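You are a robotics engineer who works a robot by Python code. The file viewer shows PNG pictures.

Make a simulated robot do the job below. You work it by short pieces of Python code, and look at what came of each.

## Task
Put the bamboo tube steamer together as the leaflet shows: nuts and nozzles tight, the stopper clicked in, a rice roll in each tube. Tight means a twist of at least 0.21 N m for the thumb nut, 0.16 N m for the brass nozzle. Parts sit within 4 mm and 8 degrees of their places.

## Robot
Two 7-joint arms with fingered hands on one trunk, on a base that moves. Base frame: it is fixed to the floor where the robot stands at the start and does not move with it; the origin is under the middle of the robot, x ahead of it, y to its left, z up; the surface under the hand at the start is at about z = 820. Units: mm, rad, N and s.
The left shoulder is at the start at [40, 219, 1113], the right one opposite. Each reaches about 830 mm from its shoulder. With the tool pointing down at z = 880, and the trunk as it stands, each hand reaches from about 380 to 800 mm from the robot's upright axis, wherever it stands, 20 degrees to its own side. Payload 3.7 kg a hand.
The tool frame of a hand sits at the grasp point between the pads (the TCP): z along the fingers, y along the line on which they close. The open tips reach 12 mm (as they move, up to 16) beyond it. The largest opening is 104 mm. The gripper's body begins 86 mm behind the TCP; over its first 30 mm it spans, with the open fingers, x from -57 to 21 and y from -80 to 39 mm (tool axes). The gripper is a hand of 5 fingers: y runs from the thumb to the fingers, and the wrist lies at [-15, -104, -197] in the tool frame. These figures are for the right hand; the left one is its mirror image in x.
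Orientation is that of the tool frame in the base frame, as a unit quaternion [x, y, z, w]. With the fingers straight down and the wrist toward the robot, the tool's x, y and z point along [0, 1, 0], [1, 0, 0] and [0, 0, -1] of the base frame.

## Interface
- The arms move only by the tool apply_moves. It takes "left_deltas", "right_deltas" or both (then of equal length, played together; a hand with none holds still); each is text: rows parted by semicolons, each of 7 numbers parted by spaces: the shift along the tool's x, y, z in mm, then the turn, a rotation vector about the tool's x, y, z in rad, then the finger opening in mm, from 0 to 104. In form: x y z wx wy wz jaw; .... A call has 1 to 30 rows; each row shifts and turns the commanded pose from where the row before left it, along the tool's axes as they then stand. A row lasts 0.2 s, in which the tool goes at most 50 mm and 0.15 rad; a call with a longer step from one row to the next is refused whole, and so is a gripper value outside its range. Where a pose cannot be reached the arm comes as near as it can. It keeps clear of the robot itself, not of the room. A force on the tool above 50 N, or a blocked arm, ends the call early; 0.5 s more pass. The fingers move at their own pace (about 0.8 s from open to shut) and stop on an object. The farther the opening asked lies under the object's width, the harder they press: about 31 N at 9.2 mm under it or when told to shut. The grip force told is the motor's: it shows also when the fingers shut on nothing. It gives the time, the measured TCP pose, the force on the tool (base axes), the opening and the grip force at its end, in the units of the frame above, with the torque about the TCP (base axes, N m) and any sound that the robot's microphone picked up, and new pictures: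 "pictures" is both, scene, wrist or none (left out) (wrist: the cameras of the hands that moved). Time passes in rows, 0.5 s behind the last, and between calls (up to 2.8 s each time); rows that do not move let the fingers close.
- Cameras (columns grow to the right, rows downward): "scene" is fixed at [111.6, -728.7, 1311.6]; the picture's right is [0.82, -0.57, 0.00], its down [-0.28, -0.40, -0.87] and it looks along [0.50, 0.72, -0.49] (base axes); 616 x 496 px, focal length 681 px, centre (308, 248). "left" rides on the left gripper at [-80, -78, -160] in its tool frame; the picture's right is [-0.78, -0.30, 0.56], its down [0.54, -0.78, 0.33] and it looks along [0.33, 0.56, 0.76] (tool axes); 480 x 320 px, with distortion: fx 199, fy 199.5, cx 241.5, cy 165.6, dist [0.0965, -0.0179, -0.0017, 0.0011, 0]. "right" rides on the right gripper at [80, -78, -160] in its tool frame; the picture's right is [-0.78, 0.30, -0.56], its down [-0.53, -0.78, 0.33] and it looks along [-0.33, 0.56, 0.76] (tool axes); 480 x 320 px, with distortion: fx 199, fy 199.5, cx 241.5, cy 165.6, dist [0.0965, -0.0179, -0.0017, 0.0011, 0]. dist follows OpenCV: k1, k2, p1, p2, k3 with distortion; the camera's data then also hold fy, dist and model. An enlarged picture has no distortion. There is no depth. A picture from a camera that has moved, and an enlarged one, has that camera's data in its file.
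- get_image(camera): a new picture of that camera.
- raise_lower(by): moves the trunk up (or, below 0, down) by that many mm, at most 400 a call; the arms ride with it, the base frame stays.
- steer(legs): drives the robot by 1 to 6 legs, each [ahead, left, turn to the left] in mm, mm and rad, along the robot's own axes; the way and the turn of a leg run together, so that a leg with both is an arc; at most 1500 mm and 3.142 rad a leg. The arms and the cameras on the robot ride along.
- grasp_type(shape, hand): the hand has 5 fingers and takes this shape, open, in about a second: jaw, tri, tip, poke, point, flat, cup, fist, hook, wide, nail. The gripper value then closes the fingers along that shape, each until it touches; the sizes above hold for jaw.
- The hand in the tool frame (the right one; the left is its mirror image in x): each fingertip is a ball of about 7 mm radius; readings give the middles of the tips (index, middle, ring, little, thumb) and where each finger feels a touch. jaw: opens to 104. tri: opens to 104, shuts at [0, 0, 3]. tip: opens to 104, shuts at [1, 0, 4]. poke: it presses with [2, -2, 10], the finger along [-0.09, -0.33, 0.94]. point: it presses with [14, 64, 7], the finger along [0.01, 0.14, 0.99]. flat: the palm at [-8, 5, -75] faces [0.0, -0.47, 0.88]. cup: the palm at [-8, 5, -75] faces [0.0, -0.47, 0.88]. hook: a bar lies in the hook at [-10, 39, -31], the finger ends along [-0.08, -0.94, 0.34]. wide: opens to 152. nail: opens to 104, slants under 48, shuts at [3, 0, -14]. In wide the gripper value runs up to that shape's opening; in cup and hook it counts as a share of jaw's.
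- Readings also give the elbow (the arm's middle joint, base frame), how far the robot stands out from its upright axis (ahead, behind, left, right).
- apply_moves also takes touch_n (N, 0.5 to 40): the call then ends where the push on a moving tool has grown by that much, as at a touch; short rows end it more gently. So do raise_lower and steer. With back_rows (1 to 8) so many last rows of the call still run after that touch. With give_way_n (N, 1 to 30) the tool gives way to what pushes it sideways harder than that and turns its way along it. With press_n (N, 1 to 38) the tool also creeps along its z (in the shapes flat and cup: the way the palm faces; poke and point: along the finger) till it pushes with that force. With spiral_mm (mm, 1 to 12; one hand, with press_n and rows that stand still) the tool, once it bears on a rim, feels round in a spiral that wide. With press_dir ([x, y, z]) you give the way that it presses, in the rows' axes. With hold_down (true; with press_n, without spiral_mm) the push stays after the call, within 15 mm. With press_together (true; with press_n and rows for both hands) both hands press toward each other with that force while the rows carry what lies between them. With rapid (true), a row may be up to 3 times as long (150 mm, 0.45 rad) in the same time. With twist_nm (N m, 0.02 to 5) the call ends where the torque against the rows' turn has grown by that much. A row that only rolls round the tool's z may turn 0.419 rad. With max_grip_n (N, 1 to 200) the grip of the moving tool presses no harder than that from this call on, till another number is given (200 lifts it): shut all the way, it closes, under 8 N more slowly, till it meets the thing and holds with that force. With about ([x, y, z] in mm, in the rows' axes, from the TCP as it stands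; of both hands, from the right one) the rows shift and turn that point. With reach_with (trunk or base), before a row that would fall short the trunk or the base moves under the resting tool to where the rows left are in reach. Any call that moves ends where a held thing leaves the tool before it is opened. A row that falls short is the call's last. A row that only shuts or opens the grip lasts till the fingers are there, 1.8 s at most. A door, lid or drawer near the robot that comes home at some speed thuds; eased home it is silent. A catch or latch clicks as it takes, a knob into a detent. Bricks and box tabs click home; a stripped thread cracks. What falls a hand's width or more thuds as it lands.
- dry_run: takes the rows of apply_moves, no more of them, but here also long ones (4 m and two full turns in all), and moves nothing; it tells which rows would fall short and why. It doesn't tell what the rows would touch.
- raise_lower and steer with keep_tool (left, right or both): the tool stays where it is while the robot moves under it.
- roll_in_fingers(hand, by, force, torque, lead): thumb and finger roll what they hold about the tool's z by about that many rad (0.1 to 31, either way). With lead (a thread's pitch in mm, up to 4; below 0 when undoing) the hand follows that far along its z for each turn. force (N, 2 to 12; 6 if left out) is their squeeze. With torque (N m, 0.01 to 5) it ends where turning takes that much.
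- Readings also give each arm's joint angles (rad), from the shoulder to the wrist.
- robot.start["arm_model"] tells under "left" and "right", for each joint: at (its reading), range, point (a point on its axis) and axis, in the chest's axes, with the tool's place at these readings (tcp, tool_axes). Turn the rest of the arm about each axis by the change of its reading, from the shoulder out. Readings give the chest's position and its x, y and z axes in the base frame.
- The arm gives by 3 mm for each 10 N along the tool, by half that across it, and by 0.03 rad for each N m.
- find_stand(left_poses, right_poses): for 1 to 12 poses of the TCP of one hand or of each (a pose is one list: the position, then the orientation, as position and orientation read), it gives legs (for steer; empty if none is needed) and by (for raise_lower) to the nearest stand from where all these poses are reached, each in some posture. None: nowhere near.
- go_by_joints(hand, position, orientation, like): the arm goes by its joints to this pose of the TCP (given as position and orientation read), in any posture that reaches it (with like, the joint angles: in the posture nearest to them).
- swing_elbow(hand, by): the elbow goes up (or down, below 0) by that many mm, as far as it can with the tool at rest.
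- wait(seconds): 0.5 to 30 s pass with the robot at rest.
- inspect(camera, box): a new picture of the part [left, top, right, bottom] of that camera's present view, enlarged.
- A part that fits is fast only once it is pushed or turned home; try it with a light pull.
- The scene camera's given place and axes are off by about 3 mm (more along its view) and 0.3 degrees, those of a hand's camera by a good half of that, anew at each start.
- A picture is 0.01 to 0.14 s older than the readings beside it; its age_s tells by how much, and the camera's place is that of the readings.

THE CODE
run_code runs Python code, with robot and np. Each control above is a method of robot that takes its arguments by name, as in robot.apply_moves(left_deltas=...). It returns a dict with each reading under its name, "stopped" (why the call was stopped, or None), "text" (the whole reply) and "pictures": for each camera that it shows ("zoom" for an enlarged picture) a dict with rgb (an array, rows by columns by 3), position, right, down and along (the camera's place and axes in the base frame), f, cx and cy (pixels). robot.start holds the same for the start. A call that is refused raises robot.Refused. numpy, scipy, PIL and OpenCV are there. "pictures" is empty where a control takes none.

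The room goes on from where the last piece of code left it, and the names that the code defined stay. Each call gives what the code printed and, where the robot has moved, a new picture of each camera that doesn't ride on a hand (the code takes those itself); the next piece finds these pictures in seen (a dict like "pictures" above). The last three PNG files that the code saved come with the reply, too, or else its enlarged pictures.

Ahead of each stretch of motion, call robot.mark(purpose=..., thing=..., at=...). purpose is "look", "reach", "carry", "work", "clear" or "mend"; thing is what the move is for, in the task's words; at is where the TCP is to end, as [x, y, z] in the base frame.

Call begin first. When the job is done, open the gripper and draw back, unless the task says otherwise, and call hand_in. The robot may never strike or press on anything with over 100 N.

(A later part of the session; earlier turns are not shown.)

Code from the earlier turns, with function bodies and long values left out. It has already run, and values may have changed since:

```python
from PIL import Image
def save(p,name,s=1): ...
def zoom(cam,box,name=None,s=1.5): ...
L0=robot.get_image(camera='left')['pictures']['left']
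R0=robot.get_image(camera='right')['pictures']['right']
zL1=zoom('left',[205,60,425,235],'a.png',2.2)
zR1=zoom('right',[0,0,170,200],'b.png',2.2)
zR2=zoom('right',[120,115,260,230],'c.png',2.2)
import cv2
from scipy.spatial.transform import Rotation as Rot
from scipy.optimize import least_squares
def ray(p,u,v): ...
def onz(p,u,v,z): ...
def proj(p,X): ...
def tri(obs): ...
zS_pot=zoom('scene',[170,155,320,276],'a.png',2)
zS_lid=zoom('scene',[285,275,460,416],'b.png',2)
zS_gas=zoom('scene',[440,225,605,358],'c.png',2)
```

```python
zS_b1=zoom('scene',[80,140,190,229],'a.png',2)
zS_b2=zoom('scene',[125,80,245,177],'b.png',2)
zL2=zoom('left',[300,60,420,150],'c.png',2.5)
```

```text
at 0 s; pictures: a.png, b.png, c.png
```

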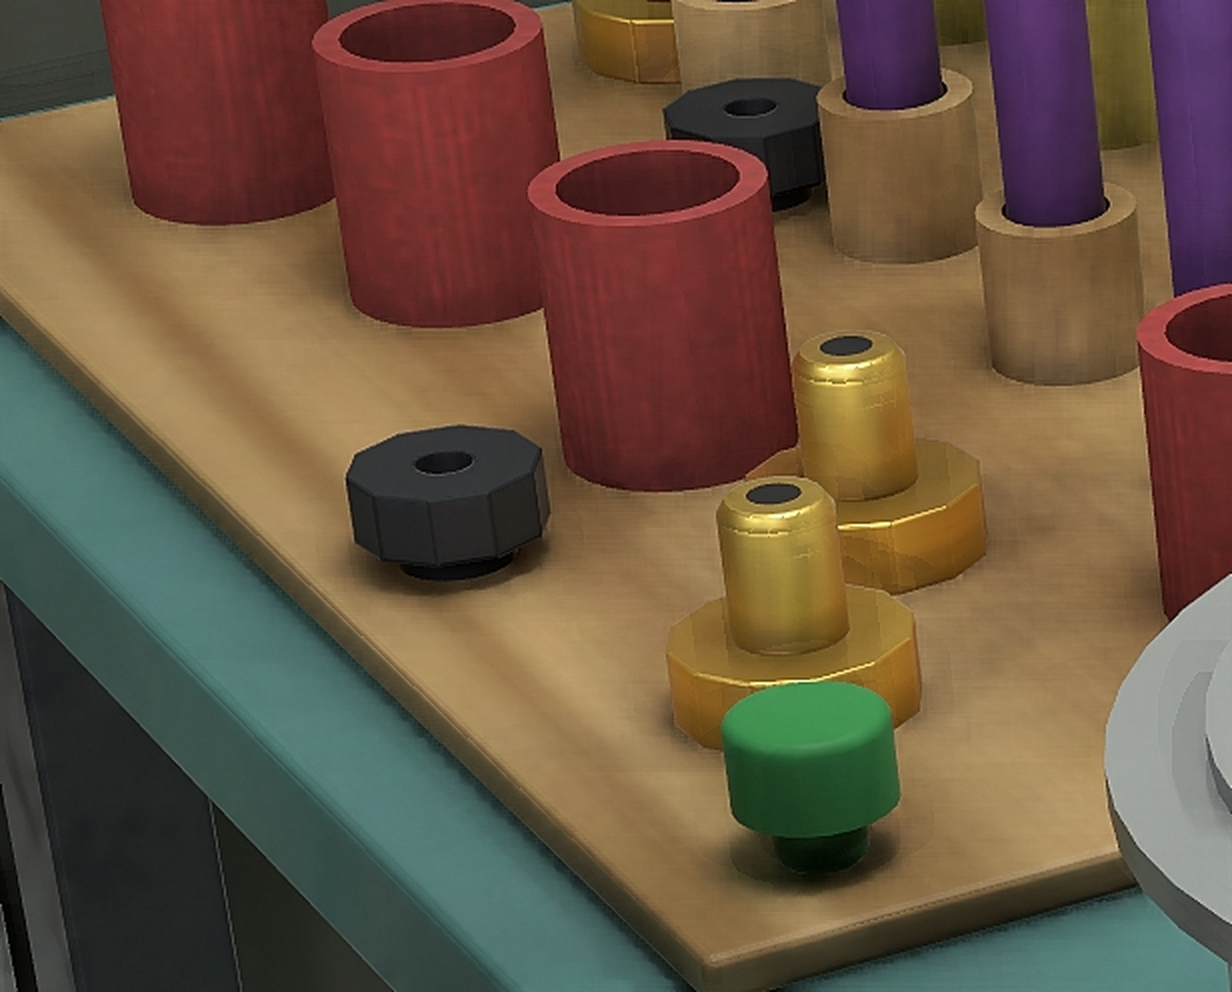

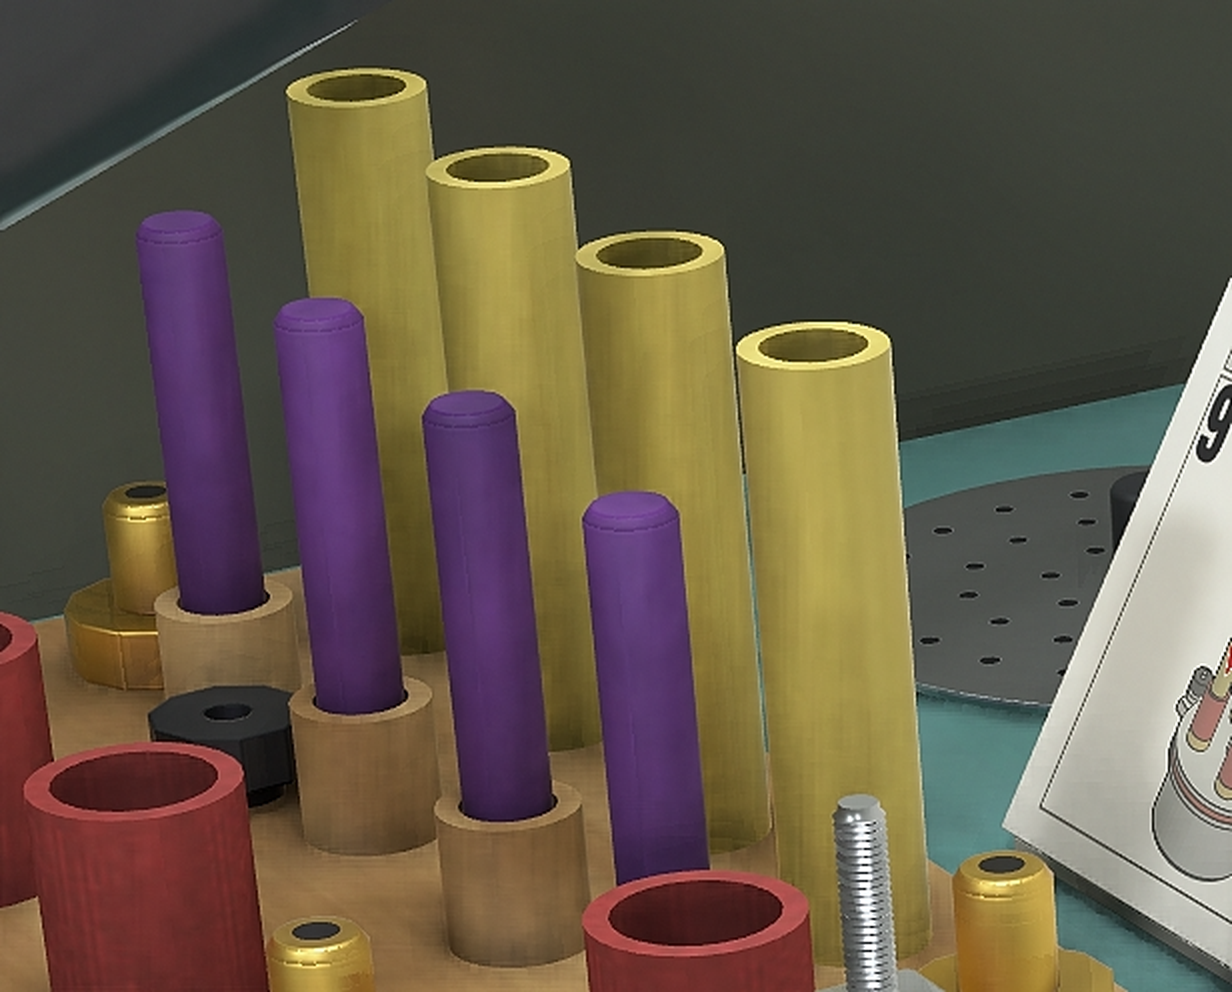

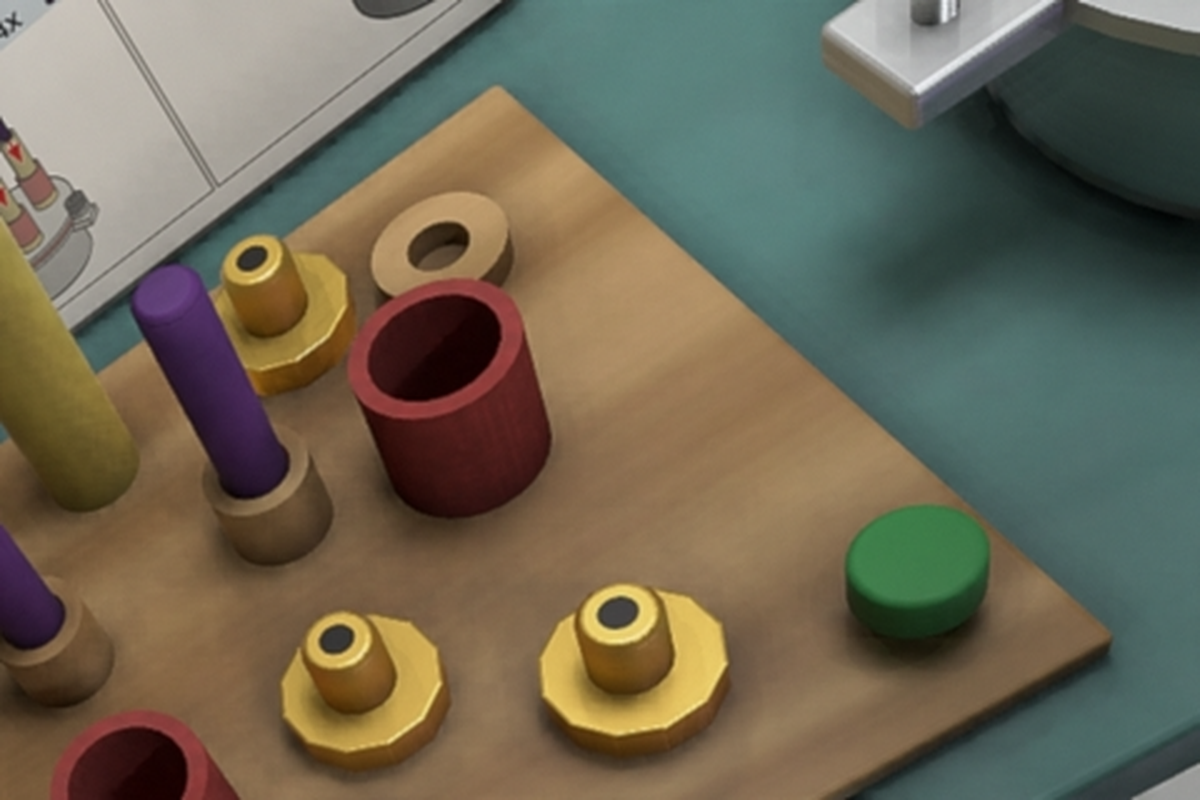

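```python
OBS=[]
def add(cam,p,s,d):
    for k,(u,v) in d.items(): OBS.append((cam,p,k,u/s,v/s))
add('S',zS_b1,2,dict(U1=(444,462),N1=(774,494),N2=(846,346),ST=(808,715),S2=(648,183),S3=(428,31),U2=(751,106),C1=(708,965)))
add('S',zS_b2,2,dict(T4=(356,87),T3=(498,167),T2=(650,253),T1=(813,345),R4=(178,222),R3=(319,309),R2=(469,402),R1=(631,503),N4=(146,492),N3=(1002,864),N2=(317,931),S1=(696,913),S2=(134,781),U2=(228,712),A=(859,802)))
add('S',zS_pot,2,dict(A=(319,31),B=(934,436),N3=(433,78),S1=(189,117)))
add('S',zS_lid,2,dict(E1=(252,159)))
add('L',zL1,2.2,dict(T1=(412,103),T2=(314,181),T3=(225,251),R1=(516,135),R2=(406,215),R3=(306,290),N1=(719,277),N2=(593,290),N3=(555,119),N4=(220,430),S1=(637,157),S2=(497,356),S3=(364,444),U1=(596,419),U2=(339,395),ST=(854,253),C1=(940,291),C2=(665,41)))
add('L',zL2,2.5,dict(N1=(618,612),N2=(337,639),N3=(253,258),S1=(436,347),ST=(918,553),R1=(166,291),C1=(1110,638),C2=(499,86)))
add('R',zR1,2.2,dict(T1=(281,108),R1=(270,226),R2=(108,120),N1=(216,482),N2=(160,375),N3=(399,298),S1=(346,374),ST=(301,579),C1=(308,655),C2=(543,384),A=(531,466),B=(871,682)))
add('R',zR2,2.2,dict(A=(262,121),B=(829,481),E1=(836,597)))
def corr(p,c):
    # c: shift (camera axes) and rotation (camera axes)
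    M=np.stack([p['right'],p['down'],p['along']],1)
    U,_,Vt=np.linalg.svd(M); M=U@Vt
    q=dict(p); q['position']=p['position']+M@c[:3]
    M2=M@Rot.from_rotvec(c[3:6]).as_matrix()
    q['right'],q['down'],q['along']=M2.T
    return q
def BA(OBS,fixed={},C0=None,verbose=True):
    names=sorted({o[2] for o in OBS}); X0={}
    for n in names:
        ob=[(o[1],o[3],o[4]) for o in OBS if o[2]==n]
        X0[n]=fixed[n][0] if n in fixed else tri(ob)[0]
    cams=['S','L','R']
    sig={'S':np.array([2,2,4,.004,.004,.004]),'L':np.array([1.5,1.5,2,.004,.004,.004]),'R':np.array([1.5,1.5,2,.004,.004,.004])}
    def unpack(x): return {c:x[6*i:6*i+6] for i,c in enumerate(cams)},{n:x[18+3*i:21+3*i] for i,n in enumerate(names)}
    def res(x):
        C,X=unpack(x); r=[]
        for cam,p,n,u,v in OBS:
            q=corr(p,C[cam]); d=np.linalg.norm(X[n]-q['position'])
            r+=list((proj(q,X[n])[0]-[u,v])*d/p['f']/0.4)
        for c in cams: r+=list(C[c]/sig[c])
        for n in fixed:
            if n in X: r+=list((X[n]-fixed[n][0])/fixed[n][1])
        return np.array(r)
    s=least_squares(res,np.concatenate([np.zeros(18)]+[X0[n] for n in names]),loss='soft_l1',x_scale='jac')
    C,X=unpack(s.x); r=res(s.x)[:2*len(OBS)].reshape(-1,2)*0.4
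    if verbose:
        for c in cams: print(c,C[c][:3],np.degrees(C[c][3:]))
        for n in names: print(n,X[n],[ (o[0],round(float(np.linalg.norm(r[i])),1)) for i,o in enumerate(OBS) if o[2]==n])
    return C,X
OBS=[o for o in OBS if o[2] not in('T4','R4')]
C,X=BA(OBS)
```

```text
S [-0.55  0.94 -1.19] [ 0.1   0.02 -0.07]
L [ 1.42 -0.95 -0.48] [ 0.05  0.14 -0.15]
R [-0.93 -1.78 -1.47] [-0.07 -0.21 -0.1 ]
A [536.72 156.29 927.6 ] [('S', 0.3), ('S', 0.3), ('R', 0.7), ('R', 0.4)]
B [535.62 -55.69 928.3 ] [('S', 0.4), ('R', 1.1), ('R', 0.2)]
C1 [434.13 193.04 825.49] [('S', 0.2), ('L', 1.1), ('L', 0.2), ('R', 1.2)]
C2 [647.05 192.64 825.89] [('L', 0.1), ('L', 0.1), ('R', 0.3)]
E1 [ 544.65 -128.14  826.48] [('S', 0.1), ('R', 0.1)]
N1 [477.91 262.99 861.25] [('S', 0.3), ('L', 0.4), ('L', 0.3), ('R', 0.2)]
N2 [509.39 309.98 861.14] [('S', 0.2), ('S', 0.3), ('L', 0.4), ('L', 0.4), ('R', 0.7)]
N3 [617.73 270.58 861.37] [('S', 0.1), ('S', 0.1), ('L', 0.2), ('L', 0.5), ('R', 0.2)]
N4 [571.96 536.48 860.6 ] [('S', 0.2), ('L', 0.2)]
R1 [568.58 300.   926.74] [('S', 0.2), ('L', 1.0), ('L', 0.2), ('R', 0.2)]
R2 [568.3  363.77 926.68] [('S', 0.3), ('L', 0.3), ('R', 0.1)]
R3 [568.33 428.13 926.05] [('S', 0.6), ('L', 0.7)]
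S1 [554.35 256.37 872.18] [('S', 0.2), ('S', 0.2), ('L', 0.8), ('L', 0.2), ('R', 0.1)]
S2 [501.46 366.26 871.11] [('S', 0.1), ('S', 0.2), ('L', 0.3)]
S3 [498.25 450.98 871.54] [('S', 0.6), ('L', 0.9)]
ST [459.98 213.03 849.28] [('S', 0.3), ('L', 0.8), ('L', 0.3), ('R', 0.3)]
T1 [618.68 330.32 937.04] [('S', 0.5), ('L', 0.4), ('R', 0.1)]
T2 [618.62 394.54 936.68] [('S', 0.2), ('L', 0.1)]
T3 [618.47 458.23 936.72] [('S', 0.1), ('L', 0.1)]
U1 [455.6  343.73 842.74] [('S', 0.0), ('L', 0.0)]
U2 [554.69 459.64 843.18] [('S', 0.1), ('S', 0.1), ('L', 0.1)]
at 0 s; pictures: none, as the robot has not moved
```

```python
def cS(p): return corr(p,C['S'])
def cL(p): return corr(p,C['L'])
def cR(p): return corr(p,C['R'])
def circ(x,y,z,r,n=180):
    t=np.linspace(0,2*np.pi,n,endpoint=False); return np.stack([x+r*np.cos(t),y+r*np.sin(t),np.full(n,z)],1)
def fitc(views,x0,free=(0,1,2,3)):
    # views: list of (p,s,pts)
    x0=np.array(x0,float); free=list(free)
    def res(v):
        x=x0.copy(); x[free]=v; r=[]
        for p,s,pts in views:
            P=proj(p,circ(*x,n=1440))*s
            for q in pts:
                d=np.linalg.norm(P-q,axis=1); i=d.argmin(); t=P[(i+1)%1440]-P[i-1]; t/=np.linalg.norm(t)
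                r.append((t[0]*(q[1]-P[i,1])-t[1]*(q[0]-P[i,0]))/s*np.linalg.norm(x[:3]-p['position'])/p['f'])
        return np.array(r)
    s=least_squares(res,x0[free],diff_step=1e-5); x=x0.copy(); x[free]=s.x
    return x,np.abs(s.fun).max().round(2)
def overlay(p,s,circles,name,pts=()):
    im=np.array(Image.fromarray(p['rgb']).resize((int(p['rgb'].shape[1]*s),int(p['rgb'].shape[0]*s)),Image.LANCZOS))
    for c in circles:
        for u,v in proj(p,circ(*c,n=int(max(24,c[3]*2))))*s:
            if abs(u)<5000 and abs(v)<5000: cv2.circle(im,(int(u*16-8),int(v*16-8)),20,(0,255,255),-1,cv2.LINE_AA,4)
    for P in pts:
        u,v=proj(p,P)[0]*s
        if abs(u)<5000 and abs(v)<5000: cv2.drawMarker(im,(int(u),int(v)),(255,0,255),cv2.MARKER_CROSS,12,1)
    Image.fromarray(im).save(name)
P=cS(zS_pot);Q=cR(zR2)
print('flange',fitc([(P,2,[(75,445),(1141,405),(560,640),(200,568),(1000,547),(150,310)]),(Q,2.2,[(490,101),(233,330),(768,395),(520,630)])],[536,50,890,94]))
print('lip out',fitc([(P,2,[(148,412),(1067,380),(560,581),(300,543),(615,184)]),(Q,2.2,[(282,330),(540,585)])],[536,50,894,80]))
print('lip in',fitc([(P,2,[(179,390),(1037,365),(615,203),(560,566),(970,275),(250,293)]),(Q,2.2,[(490,144),(731,360),(300,330),(540,566)])],[536,50,894,76]))
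print('ledge out',fitc([(P,2,[(620,367),(430,388),(830,384)]),(Q,2.2,[(470,184),(689,390)])],[536.2,50.3,860,75],free=(2,3)))
print('ledge in',fitc([(P,2,[(625,413),(450,432),(830,432)]),(Q,2.2,[(470,207),(667,390)])],[536.2,50.3,860,68],free=(2,3)))
print('bottom',fitc([(P,2,[(600,978),(300,915),(900,912)])],[536.2,50.3,822,80],free=(2,3)))
for n,uv in dict(Abase=(329,195),Bbase=(938,624)).items():
    xy=X[n[0]][:2]; o,d=ray(P,uv[0]/2,uv[1]/2); t=(xy-o[:2])@d[:2]/(d[:2]@d[:2]); print(n,o+t*d)
print('stud dia',47/2*np.linalg.norm(X['B']-P['position'])/P['f'])
P=cS(zS_lid)
print('lid',fitc([(P,2,[(62,460),(1165,505),(560,148),(660,811),(200,689),(1100,660),(900,207),(200,240)])],[545,-234,826,94],free=(0,1,3)))
for n,uv in dict(E1=(252,159),E2=(1038,792)).items(): print(n,onz(P,uv[0]/2,uv[1]/2,826.4))
print('ear',fitc([(P,2,[(943,790),(1134,800),(1040,856),(1035,731)])],[545,-334,826.4,12],free=(0,1,3)))
print('earhole',fitc([(P,2,[(1006,792),(1071,792),(1038,771),(1038,813)])],[545,-334,826.4,4],free=(0,1,3)))
P=cS(zS_gas)
print('gasket top out',fitc([(P,2,[(76,420),(1148,560),(480,213),(750,770),(300,665),(900,311),(1080,680)])],[740,-300,826,90],free=(0,1,3)))
print('gasket top in',fitc([(P,2,[(131,425),(1087,575),(445,238),(780,734),(390,669),(885,327),(1060,635),(187,315)])],[740,-300,826,80],free=(0,1,3)))
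print('gasket bot out',fitc([(P,2,[(750,803),(300,698),(1000,755),(150,597)])],[740,-300,820,90],free=(0,1,3)))
```

```text
flange (array([536.38,  50.11, 895.24,  92.74]), np.float64(0.58))
lip out (array([536.46,  50.23, 899.12,  80.04]), np.float64(0.78))
lip in (array([536.59,  50.4 , 898.66,  74.5 ]), np.float64(0.59))
ledge out (array([536.2 ,  50.3 , 865.62,  74.35]), np.float64(0.43))
ledge in (array([536.2 ,  50.3 , 859.04,  68.03]), np.float64(0.56))
bottom (array([536.2 ,  50.3 , 821.34,  75.31]), np.float64(0.63))
Abase [536.39 156.45 894.45]
Bbase [536.02 -55.94 895.08]
stud dia 7.439329819360755
lid (array([ 543.06, -233.5 ,  826.  ,   92.4 ]), np.float64(1.07))
E1 [ 544.56 -128.08  826.4 ]
E2 [ 541.45 -338.97  826.4 ]
ear (array([ 541.38, -339.05,  826.4 ,   14.43]), np.float64(0.02))
earhole (array([ 549.88, -327.34,  826.4 ,   14.79]), np.float64(3.66))
gasket top out (array([ 777.79, -257.63,  826.  ,   91.55]), np.float64(0.73))
gasket top in (array([ 778.26, -257.78,  826.  ,   82.34]), np.float64(0.29))
gasket bot out (array([ 776.  , -259.04,  820.  ,   90.12]), np.float64(0.35))
at 0 s; pictures: none, as the robot has not moved
```

```python
zL3=zoom('left',[205,80,285,145],'a.png',2.5)
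S0=robot.get_image(camera='scene')['pictures']['scene']; save(S0,'b.png',2)
zS_b3=zoom('scene',[50,115,150,196],'c.png',2)
```

```text
at 0 s; pictures: a.png, b.png, c.png
```

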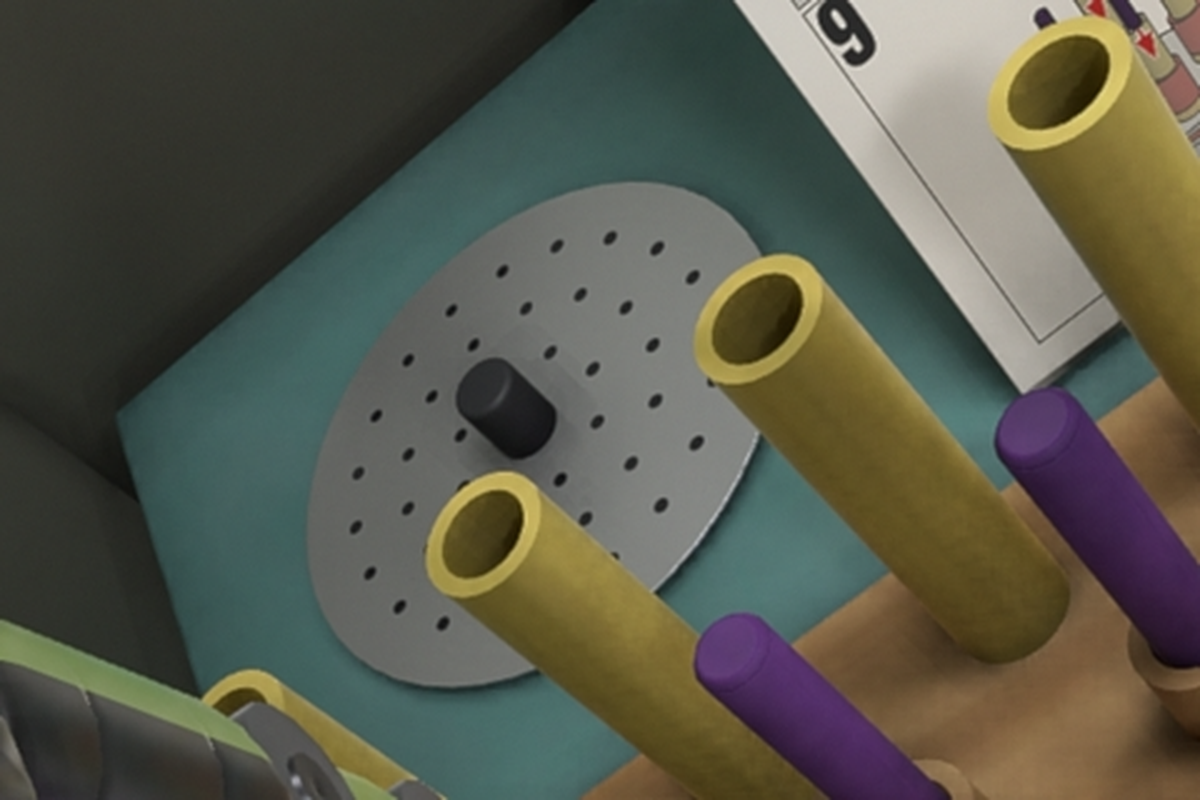

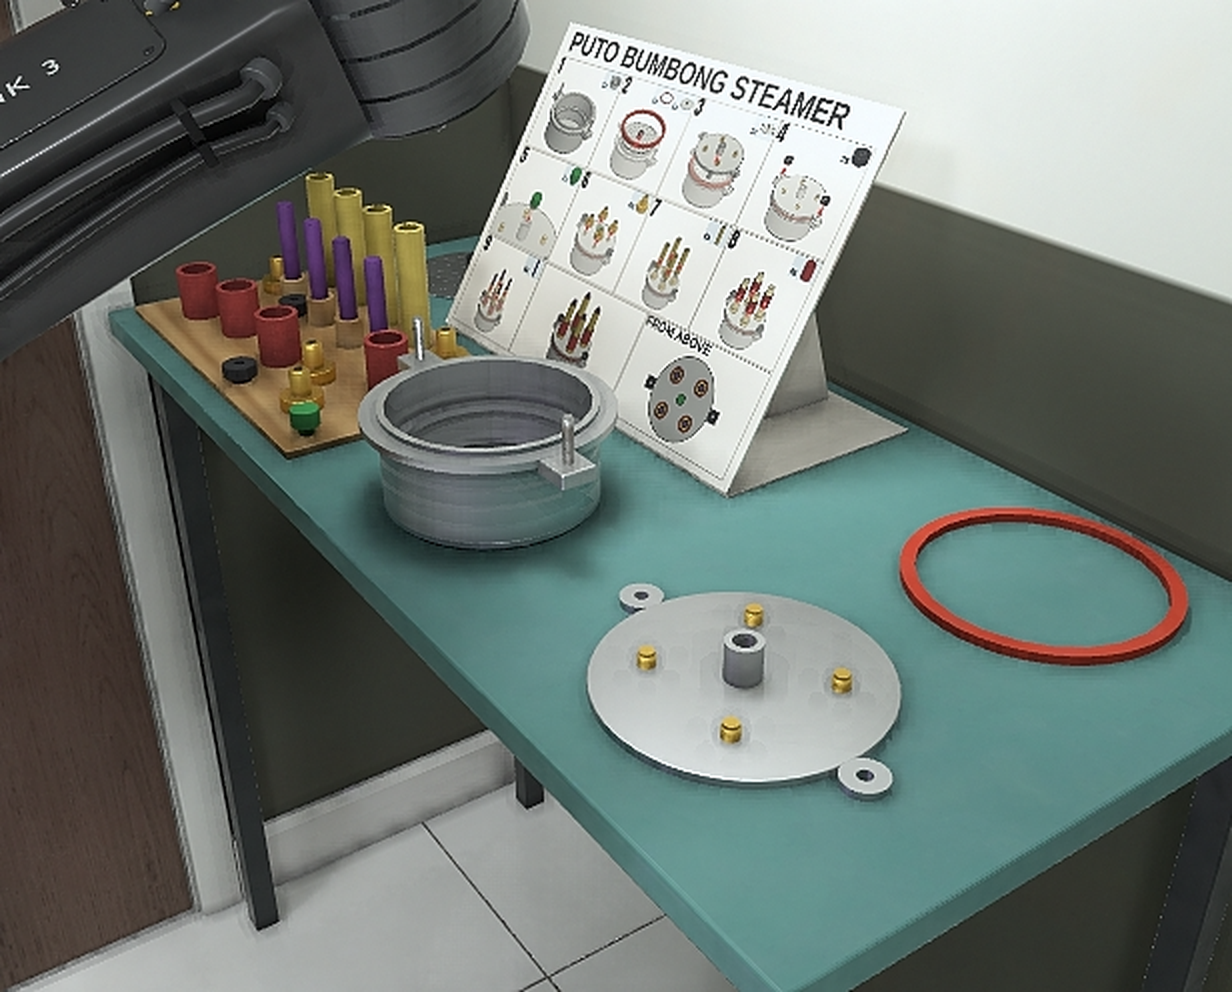

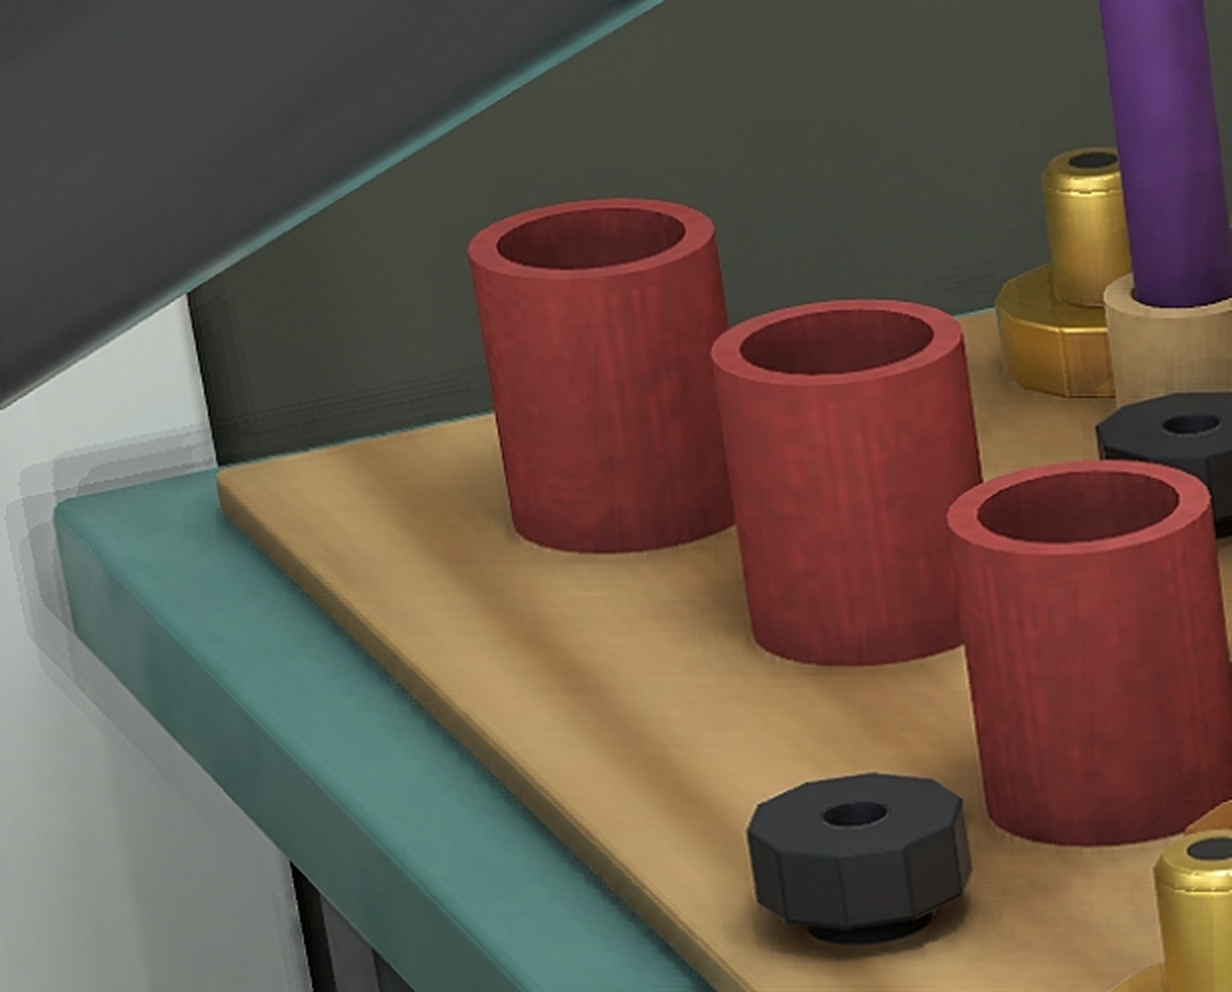

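```python
s0=cS(S0); l0=cL(L0); r0=cR(R0)
print('table FL',onz(cS(zS_b3),30,253,820), onz(l0,488/2,475/2,820))
print('table FR',onz(s0,775/2,975/2,820), 'BL',onz(cL(zL3),117/2.5,413/2.5,820))
print('table back',onz(s0,1232/2,572/2,820),onz(s0,900/2,412/2,820))
print('leaflet BR',onz(s0,727/2,494/2,820),'BL',onz(s0,446/2,322/2,822),onz(cL(zL3),1022/2.5,392/2.5,822))
print('leaflet TR',tri([(s0,907/2,110/2),(r0,630/2,133/2)]))
TR=tri([(s0,907/2,110/2),(r0,630/2,133/2)])[0]
print('leaflet TL',onz(s0,571/2,22/2,TR[2]))
print('foot',onz(s0,907/2,430/2,820))
print('skirting floor',onz(s0,280/2,905/2,0),onz(s0,500/2,775/2,0),'door bottom',onz(s0,190/2,915/2,0),onz(s0,30/2,985/2,0))
print('leg',onz(s0,258/2,928/2,0),onz(s0,528/2,806/2,0))
print('wall corner dado',onz(l0,322/2,165/2,1000))
P=cL(zL3)
print('plate',fitc([(P,2.5,[(307,540),(640,182),(450,688),(370,350),(500,215),(740,222),(720,515),(340,650)]),(cS(zS_b2),2,[(1050,704),(920,690),(1100,466),(950,490)]),(cR(zR1),2.2,[(290,85),(200,70)])],[770,480,822,72]))
S4=onz(cS(zS_b3),591/2,237/2,871.5); print('S4',S4)
print('T4',onz(cS(zS_b2),178,43.5,936.8),'R4',onz(cS(zS_b2),89,111,926.5))
for k,uv in dict(k1=(487,393),k2=(525,420)).items():
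    print(k,[onz(P,uv[0]/2.5,uv[1]/2.5,z) for z in (822,840,845,850)])
print('wood ring',onz(cR(zR1),448/2.2,377/2.2,834),tri([(cR(zR1),448/2.2,377/2.2),(cL(zL2),439/2.5,246/2.5)]))
```

```text
table FL [412.46 585.97 820.  ] [411.05 595.62 820.  ]
table FR [ 417.74 -411.13  820.  ] BL [883.1  592.49 820.  ]
table back [ 896.33 -322.38  820.  ] [890.8  -14.66 820.  ]
leaflet BR [682.62 -44.09 820.  ] BL [670.99 373.58 822.  ] [671.32 369.42 822.  ]
leaflet TR (array([ 827.44,  -47.74, 1085.07]), array([0.58, 0.58]))
leaflet TL [ 815.55  368.86 1085.07]
foot [871.12 -42.42 820.  ]
skirting floor [479.36 567.8    0.  ] [840.07 625.99   0.  ] door bottom [378.06 616.55   0.  ] [181.16 616.03   0.  ]
leg [441.38 546.76   0.  ] [839.39 546.85   0.  ]
wall corner dado [ 892.9  607.7 1000. ]
plate (array([762.53, 477.42, 821.69,  73.81]), np.float64(1.66))
S4 [482.67 516.15 871.5 ]
T4 [618.13 521.72 936.8 ] R4 [568.24 491.48 926.5 ]
k1 [array([783.34, 483.39, 822.  ]), array([762.35, 477.64, 840.  ]), array([756.52, 476.04, 845.  ]), array([750.69, 474.45, 850.  ])]
k2 [array([765.99, 477.  , 822.  ]), array([745.72, 471.52, 840.  ]), array([740.09, 469.99, 845.  ]), array([734.46, 468.47, 850.  ])]
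wood ring [607.94 232.71 834.  ] (array([606.34, 232.01, 836.42]), array([0.15, 0.15]))
at 0 s; pictures: none, as the robot has not moved
```

```python
ST={'r':robot.start}
R0m=np.array([[0,1,0],[1,0,0],[0,0,-1.]]).T  # columns: tool x,y,z
def Rt(yaw=0,lean=0,pitch=0):
    # yaw: about base z (deg); lean: about tool y; pitch: about tool x
    return Rot.from_euler('z',yaw,degrees=True)*Rot.from_matrix(R0m)*Rot.from_euler('y',lean,degrees=True)*Rot.from_euler('x',pitch,degrees=True)
def pose(h,r=None):
    r=r or ST['r']; return np.array(r[h+'_position'],float),Rot.from_quat(r[h+'_orientation'])
def rows_from(p0,R0_,seq):
    out=[];p,R=p0,R0_
    for q,Q,j in seq:
        d=R.inv().apply(q-p); w=(R.inv()*Q).as_rotvec()
        out.append(' '.join('%.2f'%v for v in d)+' '+' '.join('%.5f'%v for v in w)+' %.1f'%j); p,R=q,Q
    return '; '.join(out)
def PQ(p,R): return list(map(float,p))+list(map(float,R.as_quat()))
p,R=pose('left')
r=robot.dry_run(left_deltas=rows_from(p,R,[(np.array([600,400,1050.]),Rt(10),60),(np.array([763,477,836.]),Rt(10),40)]))
print(r)
print(robot.find_stand(left_poses=[PQ([763,477,836],Rt(10)),PQ([763,477,980],Rt(10)),PQ([536,50,880],Rt(-30)),PQ([460,213,845],Rt(-20))],right_poses=[PQ([716,-320,824],Rt(45)),PQ([474,-12,900],Rt(45)),PQ([543,-233,845],Rt(20))]))
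print('handle',[ (lambda o,d:o+d*(y-o[1])/d[1])(*ray(l0,u/2,v/2)) for (u,v,y) in [(355,595,620),(400,580,570),(415,635,570),(322,165,620)]])
```

```text
{'stopped': None, 'text': 'left hand would fall short: row 2 (row 2: joint 1, 2 at its end (1 is at the shoulder); short by 136.0 mm and 0.0 rad; no clear posture reaches the last pose from here; it does with the base 200.0 mm ahead and 0.0 to the left; with reach_with the robot looks for a place from which the rows are in reach)\nleft fingertips at the last pose, as now bent (base frame): [[821.0, 479.0, 836.0], [819.0, 496.0, 835.0], [817.0, 513.0, 839.0], [812.0, 527.0, 858.0], [705.0, 465.0, 836.0]]', 'left hand would fall short': 'row 2 (row 2: joint 1, 2 at its end (1 is at the shoulder); short by 136.0 mm and 0.0 rad; no clear posture reaches the last pose from here; it does with the base 200.0 mm ahead and 0.0 to the left; with reach_with the robot looks for a place from which the rows are in reach)', 'left fingertips at the last pose, as now bent (base frame)': [[821.0, 479.0, 836.0], [819.0, 496.0, 835.0], [817.0, 513.0, 839.0], [812.0, 527.0, 858.0], [705.0, 465.0, 836.0]], 'pictures': {}}
{'stopped': None, 'text': 'legs: [[225.0, -75.0, 0.0]]\nby: 100.0', 'legs': [[225.0, -75.0, 0.0]], 'by': 100.0, 'pictures': {}}
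handle [array([ 322.55,  620.  , 1013.45]), array([ 316.92,  570.  , 1019.33]), array([ 286.2 ,  570.  , 1012.98]), array([921.7, 620. , 988. ])]
at 0 s; pictures: scene
```

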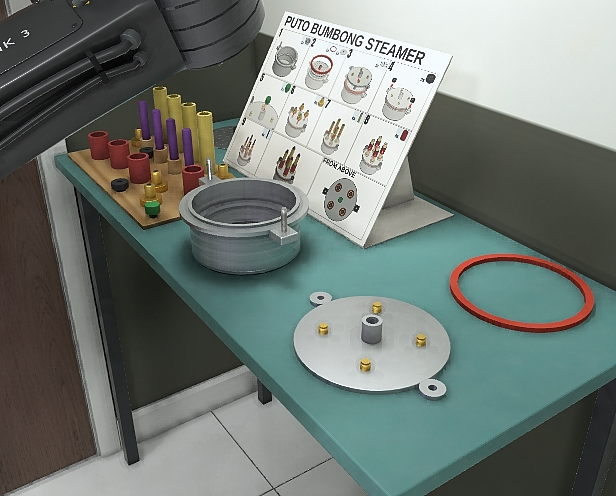

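```python
AM=robot.start['arm_model']
def fk(h,q):
    m=AM[h]; Rm=np.eye(3); t=np.zeros(3); pts=[]; axs=[]
    for i in range(7):
        P=np.array(m['point'][i]); a=np.array(m['axis'][i],float); a/=np.linalg.norm(a)
        pts.append(Rm@P+t); axs.append(Rm@a)
        Ri=cv2.Rodrigues(a*(q[i]-m['at'][i]))[0]
        t=Rm@(P-Ri@P)+t; Rm=Rm@Ri
    return Rm@np.array(m['tcp'])+t, Rm@np.array(m['tool_axes']).T, np.array(pts), np.array(axs)
def chest(r=None):
    r=r or ST['r']; return np.array(r['chest position']),np.array(r['chest axes']).T
def jac(h,q):
    p,Rm,pts,axs=fk(h,q); J=np.zeros((6,7))
    J[:3]=np.cross(axs,p-pts).T; J[3:]=axs.T*200
    return p,Rm,pts,J
def ik(h,P,R,q0,cp,cR_=np.eye(3),it=60):
    Pc=cR_.T@(np.array(P)-cp); Rc=cR_.T@R.as_matrix(); q=np.array(q0,float); rg=np.array(AM[h]['range'])
    for k in range(it):
        p,Rm,pts,J=jac(h,q); e=np.r_[Pc-p,200*Rot.from_matrix(Rc@Rm.T).as_rotvec()]
        if np.linalg.norm(e)<0.3: break
        W=np.ones(7)
        for _ in range(3):
            Jw=J*W; dq=W*(Jw.T@np.linalg.solve(Jw@Jw.T+25*np.eye(6),e))
            bad=((q+dq<rg[:,0])&(dq<0)&(q<rg[:,0]+1e-3))|((q+dq>rg[:,1])&(dq>0)&(q>rg[:,1]-1e-3))
            if not bad.any(): break
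            W[bad]=0
        dq*=min(1,0.4/max(1e-9,np.abs(dq).max())); q=np.clip(q+dq,rg[:,0],rg[:,1])
    return q,np.linalg.norm(e),pts@cR_.T+cp
rng=np.random.default_rng(0)
def sols(h,P,R,cp,n=25):
    rg=np.array(AM[h]['range']); out=[]
    for i in range(n):
        q0=np.clip(np.array([0.7,0.8,0,1.5,0,0,0])+rng.normal(size=7)*[.7,.6,1,.3,1.5,1,1.3],rg[:,0],rg[:,1])
        q,e,pts=ik(h,P,R,q0,cp,it=40)
        if e<1: out.append((q,pts[3],min((q-rg[:,0]).min(),(rg[:,1]-q).min())))
    return sorted(out,key=lambda s:s[1][2])
for h in('left','right'):
    cp,cr=chest(); p,Rm,pts,_=fk(h,robot.start[h+'_joint angles']); print(cr@p+cp,pose(h)[0])
for cp in ([150,-40,1212],[200,-50,1212]):
  for P,R in [([763,477,836],Rt(25)),([536,50,880],Rt(-30)),([460,213,845],Rt(-20)),([483,516,866],Rt(20))]:
    print(cp,P)
    ss=sols('left',P,R,np.array(cp))
    for s in ss[::max(1,len(ss)//5)]: print('   ',s[0],s[1].round(),round(s[2],2))
```

```text
[ 353.01  423.09 1099.07] [ 353.4  425.2 1097.6]
[ 424.63   33.7  1115.15] [ 424.2   35.8 1114.8]
[150, -40, 1212] [763, 477, 836]
    [ 0.78  0.37  0.38  0.84  0.05 -1.05 -0.1 ] [ 408.  300. 1019.] 0.78
    [ 0.75  0.51  0.07  0.84  0.28 -1.02  0.07] [ 392.  333. 1024.] 0.8
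    [ 0.99  0.14  1.08  0.84 -0.49 -0.97 -0.49] [ 456.  239. 1051.] 0.54
    [ 0.98  0.85 -1.03  0.84  0.94 -0.78  0.5 ] [ 379.  404. 1098.] 0.8
    [ 1.11  0.88 -1.35  0.84  1.1  -0.69  0.58] [ 384.  410. 1121.] 0.81
    [ 1.58  0.75 -2.55  0.84  1.88 -0.32  0.64] [ 428.  385. 1200.] 0.01
[150, -40, 1212] [536, 50, 880]
    [ 0.01 -0.35 -0.04  2.24 -0.01 -1.7  -0.59] [213.  67. 916.] 0.05
    [ 0.01 -0.4  -0.01  2.24 -0.04 -1.7  -0.64] [212.  53. 921.] 0.0
    [ 0.54  0.71 -0.94  2.24  0.51 -1.34  0.64] [ 329.  371. 1004.] 0.28
    [ 1.25  0.83 -1.74  2.24 -2.59  1.05 -1.99] [ 404.  398. 1138.] 0.27
    [ 1.48  0.78 -2.01  2.24 -2.62  0.96 -1.81] [ 425.  387. 1184.] 0.24
[150, -40, 1212] [460, 213, 845]
    [-0.23 -0.12  0.44  2.39 -2.7   1.65  2.49] [136. 149. 901.] 0.12
    [-0.17 -0.22  0.51  2.39  0.4  -1.7  -0.77] [153. 119. 903.] 0.12
    [-0.39  0.37  0.2   2.39  0.58 -1.37 -0.17] [ 96. 297. 934.] 0.12
    [-0.44  0.84 -0.01  2.39  0.59 -1.09  0.27] [ 117.  414. 1014.] 0.12
    [ 0.77  1.44 -1.53  2.39 -2.86  0.76 -2.02] [ 231.  489. 1171.] 0.0
    [-1.09  2.23  0.05  2.39  2.86  0.76 -1.01] [ 371.  427. 1285.] 0.0
[150, -40, 1212] [483, 516, 866]
    [ 0.14  0.28  0.99  1.85  0.41 -1.61 -0.52] [242. 281. 917.] 0.39
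    [-0.19  0.53  0.79  1.85 -2.46  1.39  2.98] [152. 349. 949.] 0.02
    [ 2.68  2.37 -2.46  1.85  0.84 -1.15  0.1 ] [ 105.  406. 1010.] 0.11
    [ 1.05  0.05  1.68  1.85 -0.4  -1.62 -1.52] [ 461.  213. 1053.] 0.39
    [ 1.01  1.79 -1.65  1.85 -2.29  0.41 -2.18] [ 145.  491. 1239.] 0.57
    [ 0.03  1.87 -0.92  1.85 -2.8   0.24 -1.45] [ 198.  484. 1294.] 0.06
[200, -50, 1212] [763, 477, 836]
    [ 0.6   0.36  0.46  1.12  0.1  -1.18 -0.15] [420. 289. 982.] 0.77
    [ 0.54  0.54  0.17  1.12  0.33 -1.13  0.07] [394. 334. 992.] 0.88
    [ 0.53  0.72 -0.13  1.12  0.53 -1.05  0.27] [ 378.  375. 1017.] 0.95
    [ 0.62  0.9  -0.51  1.12  0.73 -0.93  0.46] [ 372.  410. 1057.] 1.07
    [ 1.18  1.08 -1.59  1.12  1.08 -0.63  0.8 ] [ 393.  438. 1149.] 0.98
    [ 1.69  0.93 -2.57  1.12 -1.77  0.31 -2.09] [ 439.  414. 1221.] 0.0
[200, -50, 1212] [536, 50, 880]
    [-0.09  0.02 -0.24  2.4   0.17 -1.68 -0.21] [229. 169. 895.] 0.11
    [-0.08  0.07 -0.26  2.4   0.19 -1.67 -0.16] [233. 185. 896.] 0.11
    [ 0.02  0.35 -0.43  2.4   0.31 -1.59  0.15] [264. 269. 913.] 0.11
    [ 0.28  0.68 -0.76  2.4   0.41 -1.44  0.55] [323. 356. 972.] 0.11
    [ 0.69  0.88 -1.22  2.4   0.44 -1.28  0.9 ] [ 382.  399. 1050.] 0.11
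    [ 1.29  0.88 -1.88  2.4  -2.72  1.11 -1.84] [ 445.  400. 1148.] 0.11
    [ 1.68  0.72 -2.33  2.4   0.33 -0.98  1.66] [ 487.  365. 1228.] 0.11
[200, -50, 1212] [460, 213, 845]
    [-0.24 -0.33  0.68  2.49  0.48 -1.75 -0.93] [181.  76. 914.] 0.02
    [-0.64  0.45  0.28  2.49 -2.49  1.22  3.  ] [ 85. 311. 975.] 0.01
    [-0.86  1.34  0.04  2.49  0.25 -0.75  0.9 ] [ 198.  476. 1152.] 0.02
    [-0.15  1.57 -0.78  2.49  0.04 -0.71  1.26] [ 251.  484. 1196.] 0.02
    [ 1.46  1.57 -2.39  2.49  0.04 -0.72  1.27] [ 252.  484. 1198.] 0.02
    [ 1.63 -0.19  2.57  2.49  2.57  1.61  0.22] [ 553.  117. 1216.] 0.0
[200, -50, 1212] [483, 516, 866]
    [-0.08  0.34  1.04  1.9   0.61 -1.57 -0.46] [226. 290. 920.] 0.43
    [-0.44  0.56  0.89  1.9  -2.3   1.3   3.  ] [141. 350. 972.] 0.0
    [-0.73  0.76  0.83  1.91  0.96 -1.04  0.08] [ 104.  397. 1041.] 0.43
    [ 1.07  1.92 -1.79  1.9   0.82 -0.32  0.93] [ 157.  471. 1253.] 0.61
    [ 0.17  1.95 -1.19  1.9   2.86  0.2  -0.85] [ 229.  468. 1314.] 0.0
    [-0.53  2.16 -0.86  1.9  -0.99 -0.48 -2.98] [ 333.  439. 1348.] 0.02
at 0 s; pictures: none, as the robot has not moved
```

```python
for z in (200,300,400):
    print(z,[onz(r0,u/2,v/2,z)[:2].round() for u,v in [(10,610),(100,578),(185,572),(235,600),(268,638)]],[onz(l0,u/2,v/2,z)[:2].round() for u,v in [(958,485),(933,508),(924,575),(945,638)]])
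print('right leg',onz(r0,383/2,540/2,0))
print(robot.find_stand(left_poses=[PQ([763,477,836],Rt(25))])['text'])
print(robot.find_stand(left_poses=[PQ([763,477,836],Rt(25)),PQ([536,50,880],Rt(-30)),PQ([460,213,845],Rt(-20))])['text'])
cp=np.array([137,-38,1212])
for h,P,R in [('left',[763,477,836],Rt(25)),('left',[763,477,1000],Rt(25)),('left',[536,50,1140],Rt(-30)),('right',[716,-320,824],Rt(45)),('right',[690,-258,824],Rt(0)),('right',[474,-12,900],Rt(45)),('right',[543,-233,845],Rt(30)),('right',[536,50,925],Rt(30)),('right',[618,270,856],Rt(40))]:
    print(h,P)
    ss=sols(h,P,R,cp)
    for s in ss[::max(1,len(ss)//5)]: print('   ',s[0],s[1].round(),round(s[2],2))
```

```text
200 [array([164., 229.]), array([226., 155.]), array([265.,  44.]), array([246., -63.]), array([ 208., -156.])] [array([246., 111.]), array([227., 160.]), array([151., 235.]), array([ 77., 269.])]
300 [array([181., 219.]), array([237., 151.]), array([272.,  51.]), array([256., -46.]), array([ 220., -131.])] [array([249., 133.]), array([232., 177.]), array([163., 245.]), array([ 96., 276.])]
400 [array([198., 208.]), array([249., 148.]), array([280.,  58.]), array([265., -30.]), array([ 233., -106.])] [array([252., 155.]), array([237., 195.]), array([175., 256.]), array([115., 283.])]
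right leg [ 443.62 -380.58    0.  ]
legs: [[150.0, 150.0, 0.0]]
by: 0.0
legs: [[150.0, 225.0, 0.0]]
by: 0.0
left [763, 477, 836]
    [ 0.82  0.42  0.24  0.74  0.12 -1.   -0.03] [ 400.  313. 1032.] 0.71
    [ 0.85  0.34  0.45  0.74 -0.04 -1.   -0.14] [ 411.  294. 1033.] 0.7
    [ 0.81  0.5   0.02  0.74  0.28 -0.98  0.07] [ 391.  333. 1037.] 0.7
    [ 0.82  0.57 -0.16  0.74  0.41 -0.95  0.15] [ 386.  348. 1044.] 0.7
    [ 0.91  0.73 -0.71  0.74  0.77 -0.85  0.36] [ 379.  381. 1076.] 0.7
    [ 1.08  0.82 -1.23  0.74 -2.07  0.72 -2.65] [ 383.  397. 1111.] 0.36
    [ 1.55  0.7  -2.56  0.74 -1.09  0.34 -2.64] [ 425.  375. 1191.] 0.01
left [763, 477, 1000]
    [ 1.    0.45  0.24  1.    0.06 -1.42 -0.05] [ 426.  321. 1077.] 0.59
    [ 1.12  0.22  0.69  1.   -0.37 -1.38 -0.32] [ 459.  262. 1094.] 0.62
    [ 1.21  0.14  0.91  1.   -0.57 -1.32 -0.44] [ 472.  239. 1114.] 0.54
    [ 1.41  0.04  1.32  1.   -0.93 -1.15 -0.62] [ 489.  212. 1166.] 0.44
    [ 1.99  0.83 -2.55  1.   -1.3   0.63 -2.57] [ 386.  405. 1288.] 0.02
    [-1.06  2.53  0.07  1.   -0.6   0.42 -2.86] [ 412.  360. 1325.] 0.04
left [536, 50, 1140]
    [ 1.18  0.47 -0.6   2.21  1.12 -2.    0.74] [ 449.  312. 1119.] 0.01
    [ 1.23  0.53 -0.67  2.21  1.17 -1.92  0.77] [ 446.  327. 1135.] 0.08
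    [ 1.25  0.54 -0.69  2.21  1.18 -1.9   0.78] [ 444.  332. 1140.] 0.11
    [ 1.29  0.59 -0.75  2.21 -1.93  1.85 -2.34] [ 441.  343. 1153.] 0.16
    [-0.47  2.54  0.77  2.21  1.75 -0.65  0.91] [ 310.  347. 1447.] 0.03
    [-0.44  2.57  0.73  2.21 -1.36  0.6  -2.25] [ 305.  340. 1455.] 0.0
right [716, -320, 824]
    [ 0.62  0.24  0.13  1.15  0.66 -1.44 -0.98] [ 371. -338.  974.] 0.57
    [ 0.62  0.39 -0.1   1.15  0.87 -1.33 -0.87] [ 363. -377.  984.] 0.67
    [ 0.96 -0.23  1.14  1.15  2.86  1.56  1.55] [ 437. -206. 1040.] 0.0
    [ 1.25  0.82 -1.67  1.15 -1.19  0.62  2.41] [ 393. -479. 1137.] 0.59
    [ 1.65  0.65 -2.52  1.15 -0.08  0.39  1.79] [ 436. -442. 1216.] 0.05
right [690, -258, 824]
    [ 0.37  0.05 -0.01  1.61  0.05 -1.33  0.01] [ 309. -275.  924.] 0.45
    [ 0.4  -0.2   0.26  1.61 -0.13 -1.32 -0.27] [ 315. -201.  932.] 0.2
    [ 0.44 -0.32  0.4   1.61 -0.22 -1.3  -0.41] [ 323. -166.  946.] 0.08
    [ 0.51  0.52 -0.58  1.61  0.37 -1.22  0.55] [ 329. -407.  976.] 0.79
    [ 0.8   0.74 -1.08  1.61  0.54 -1.07  0.89] [ 360. -459. 1047.] 0.9
    [ 1.02  0.79 -1.4   1.61  0.6  -0.97  1.06] [ 380. -471. 1090.] 0.9
    [ 1.15  0.8  -1.59  1.61 -2.51  0.91 -1.98] [ 391. -472. 1115.] 0.36
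right [474, -12, 900]
    [-0.04 -0.36 -0.45  2.22 -0.09 -1.73 -0.47] [ 183. -140.  918.] 0.05
    [-0.05 -0.38 -0.44  2.22 -0.11 -1.73 -0.5 ] [ 179. -132.  921.] 0.02
    [ 0.54  0.32 -1.01  2.22  0.42 -1.56  0.48] [ 343. -344.  955.] 0.29
    [ 0.7   0.4  -1.16  2.22  0.49 -1.48  0.64] [ 375. -367.  988.] 0.29
    [ 0.87  0.45 -1.33  2.22  0.54 -1.4   0.79] [ 403. -381. 1026.] 0.29
right [543, -233, 845]
    [ 0.06 -0.12  0.22  2.12 -2.84  1.67  2.47] [ 215. -225.  899.] 0.02
    [ 0.03  0.38 -0.11  2.12 -2.59  1.44  2.96] [ 205. -374.  917.] 0.04
    [ 0.55  1.05 -1.    2.12  0.69 -0.94  0.54] [ 276. -525. 1070.] 0.39
    [ 0.84  1.1  -1.34  2.12  0.66 -0.84  0.7 ] [ 298. -534. 1108.] 0.39
    [ 1.47  1.06 -2.1   2.12 -2.61  0.65 -2.05] [ 345. -527. 1185.] 0.25
    [ 1.81  0.88 -2.55  2.12  0.28 -0.54  1.55] [ 386. -496. 1246.] 0.01
right [536, 50, 925]
    [ 0.23 -0.39 -0.59  1.93 -0.24 -1.69 -0.02] [ 258. -128.  935.] 0.01
    [ 0.43 -0.15 -0.78  1.93  0.01 -1.72  0.32] [ 319. -198.  935.] 0.25
    [ 0.58 -0.02 -0.92  1.93  0.18 -1.7   0.53] [ 360. -237.  954.] 0.3
    [ 0.75  0.09 -1.08  1.93 -2.81  1.65 -2.4 ] [ 400. -270.  987.] 0.05
    [ 0.96  0.17 -1.28  1.93  0.49 -1.55  0.96] [ 438. -295. 1035.] 0.45
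    [ 1.47  0.19 -1.78  1.93  0.75 -1.23  1.41] [ 489. -301. 1177.] 0.58
    [ 2.29 -0.4  -2.56  1.93  0.64 -0.43  2.54] [ 403. -126. 1390.] 0.0
right [618, 270, 856]
at 0 s; pictures: scene
```

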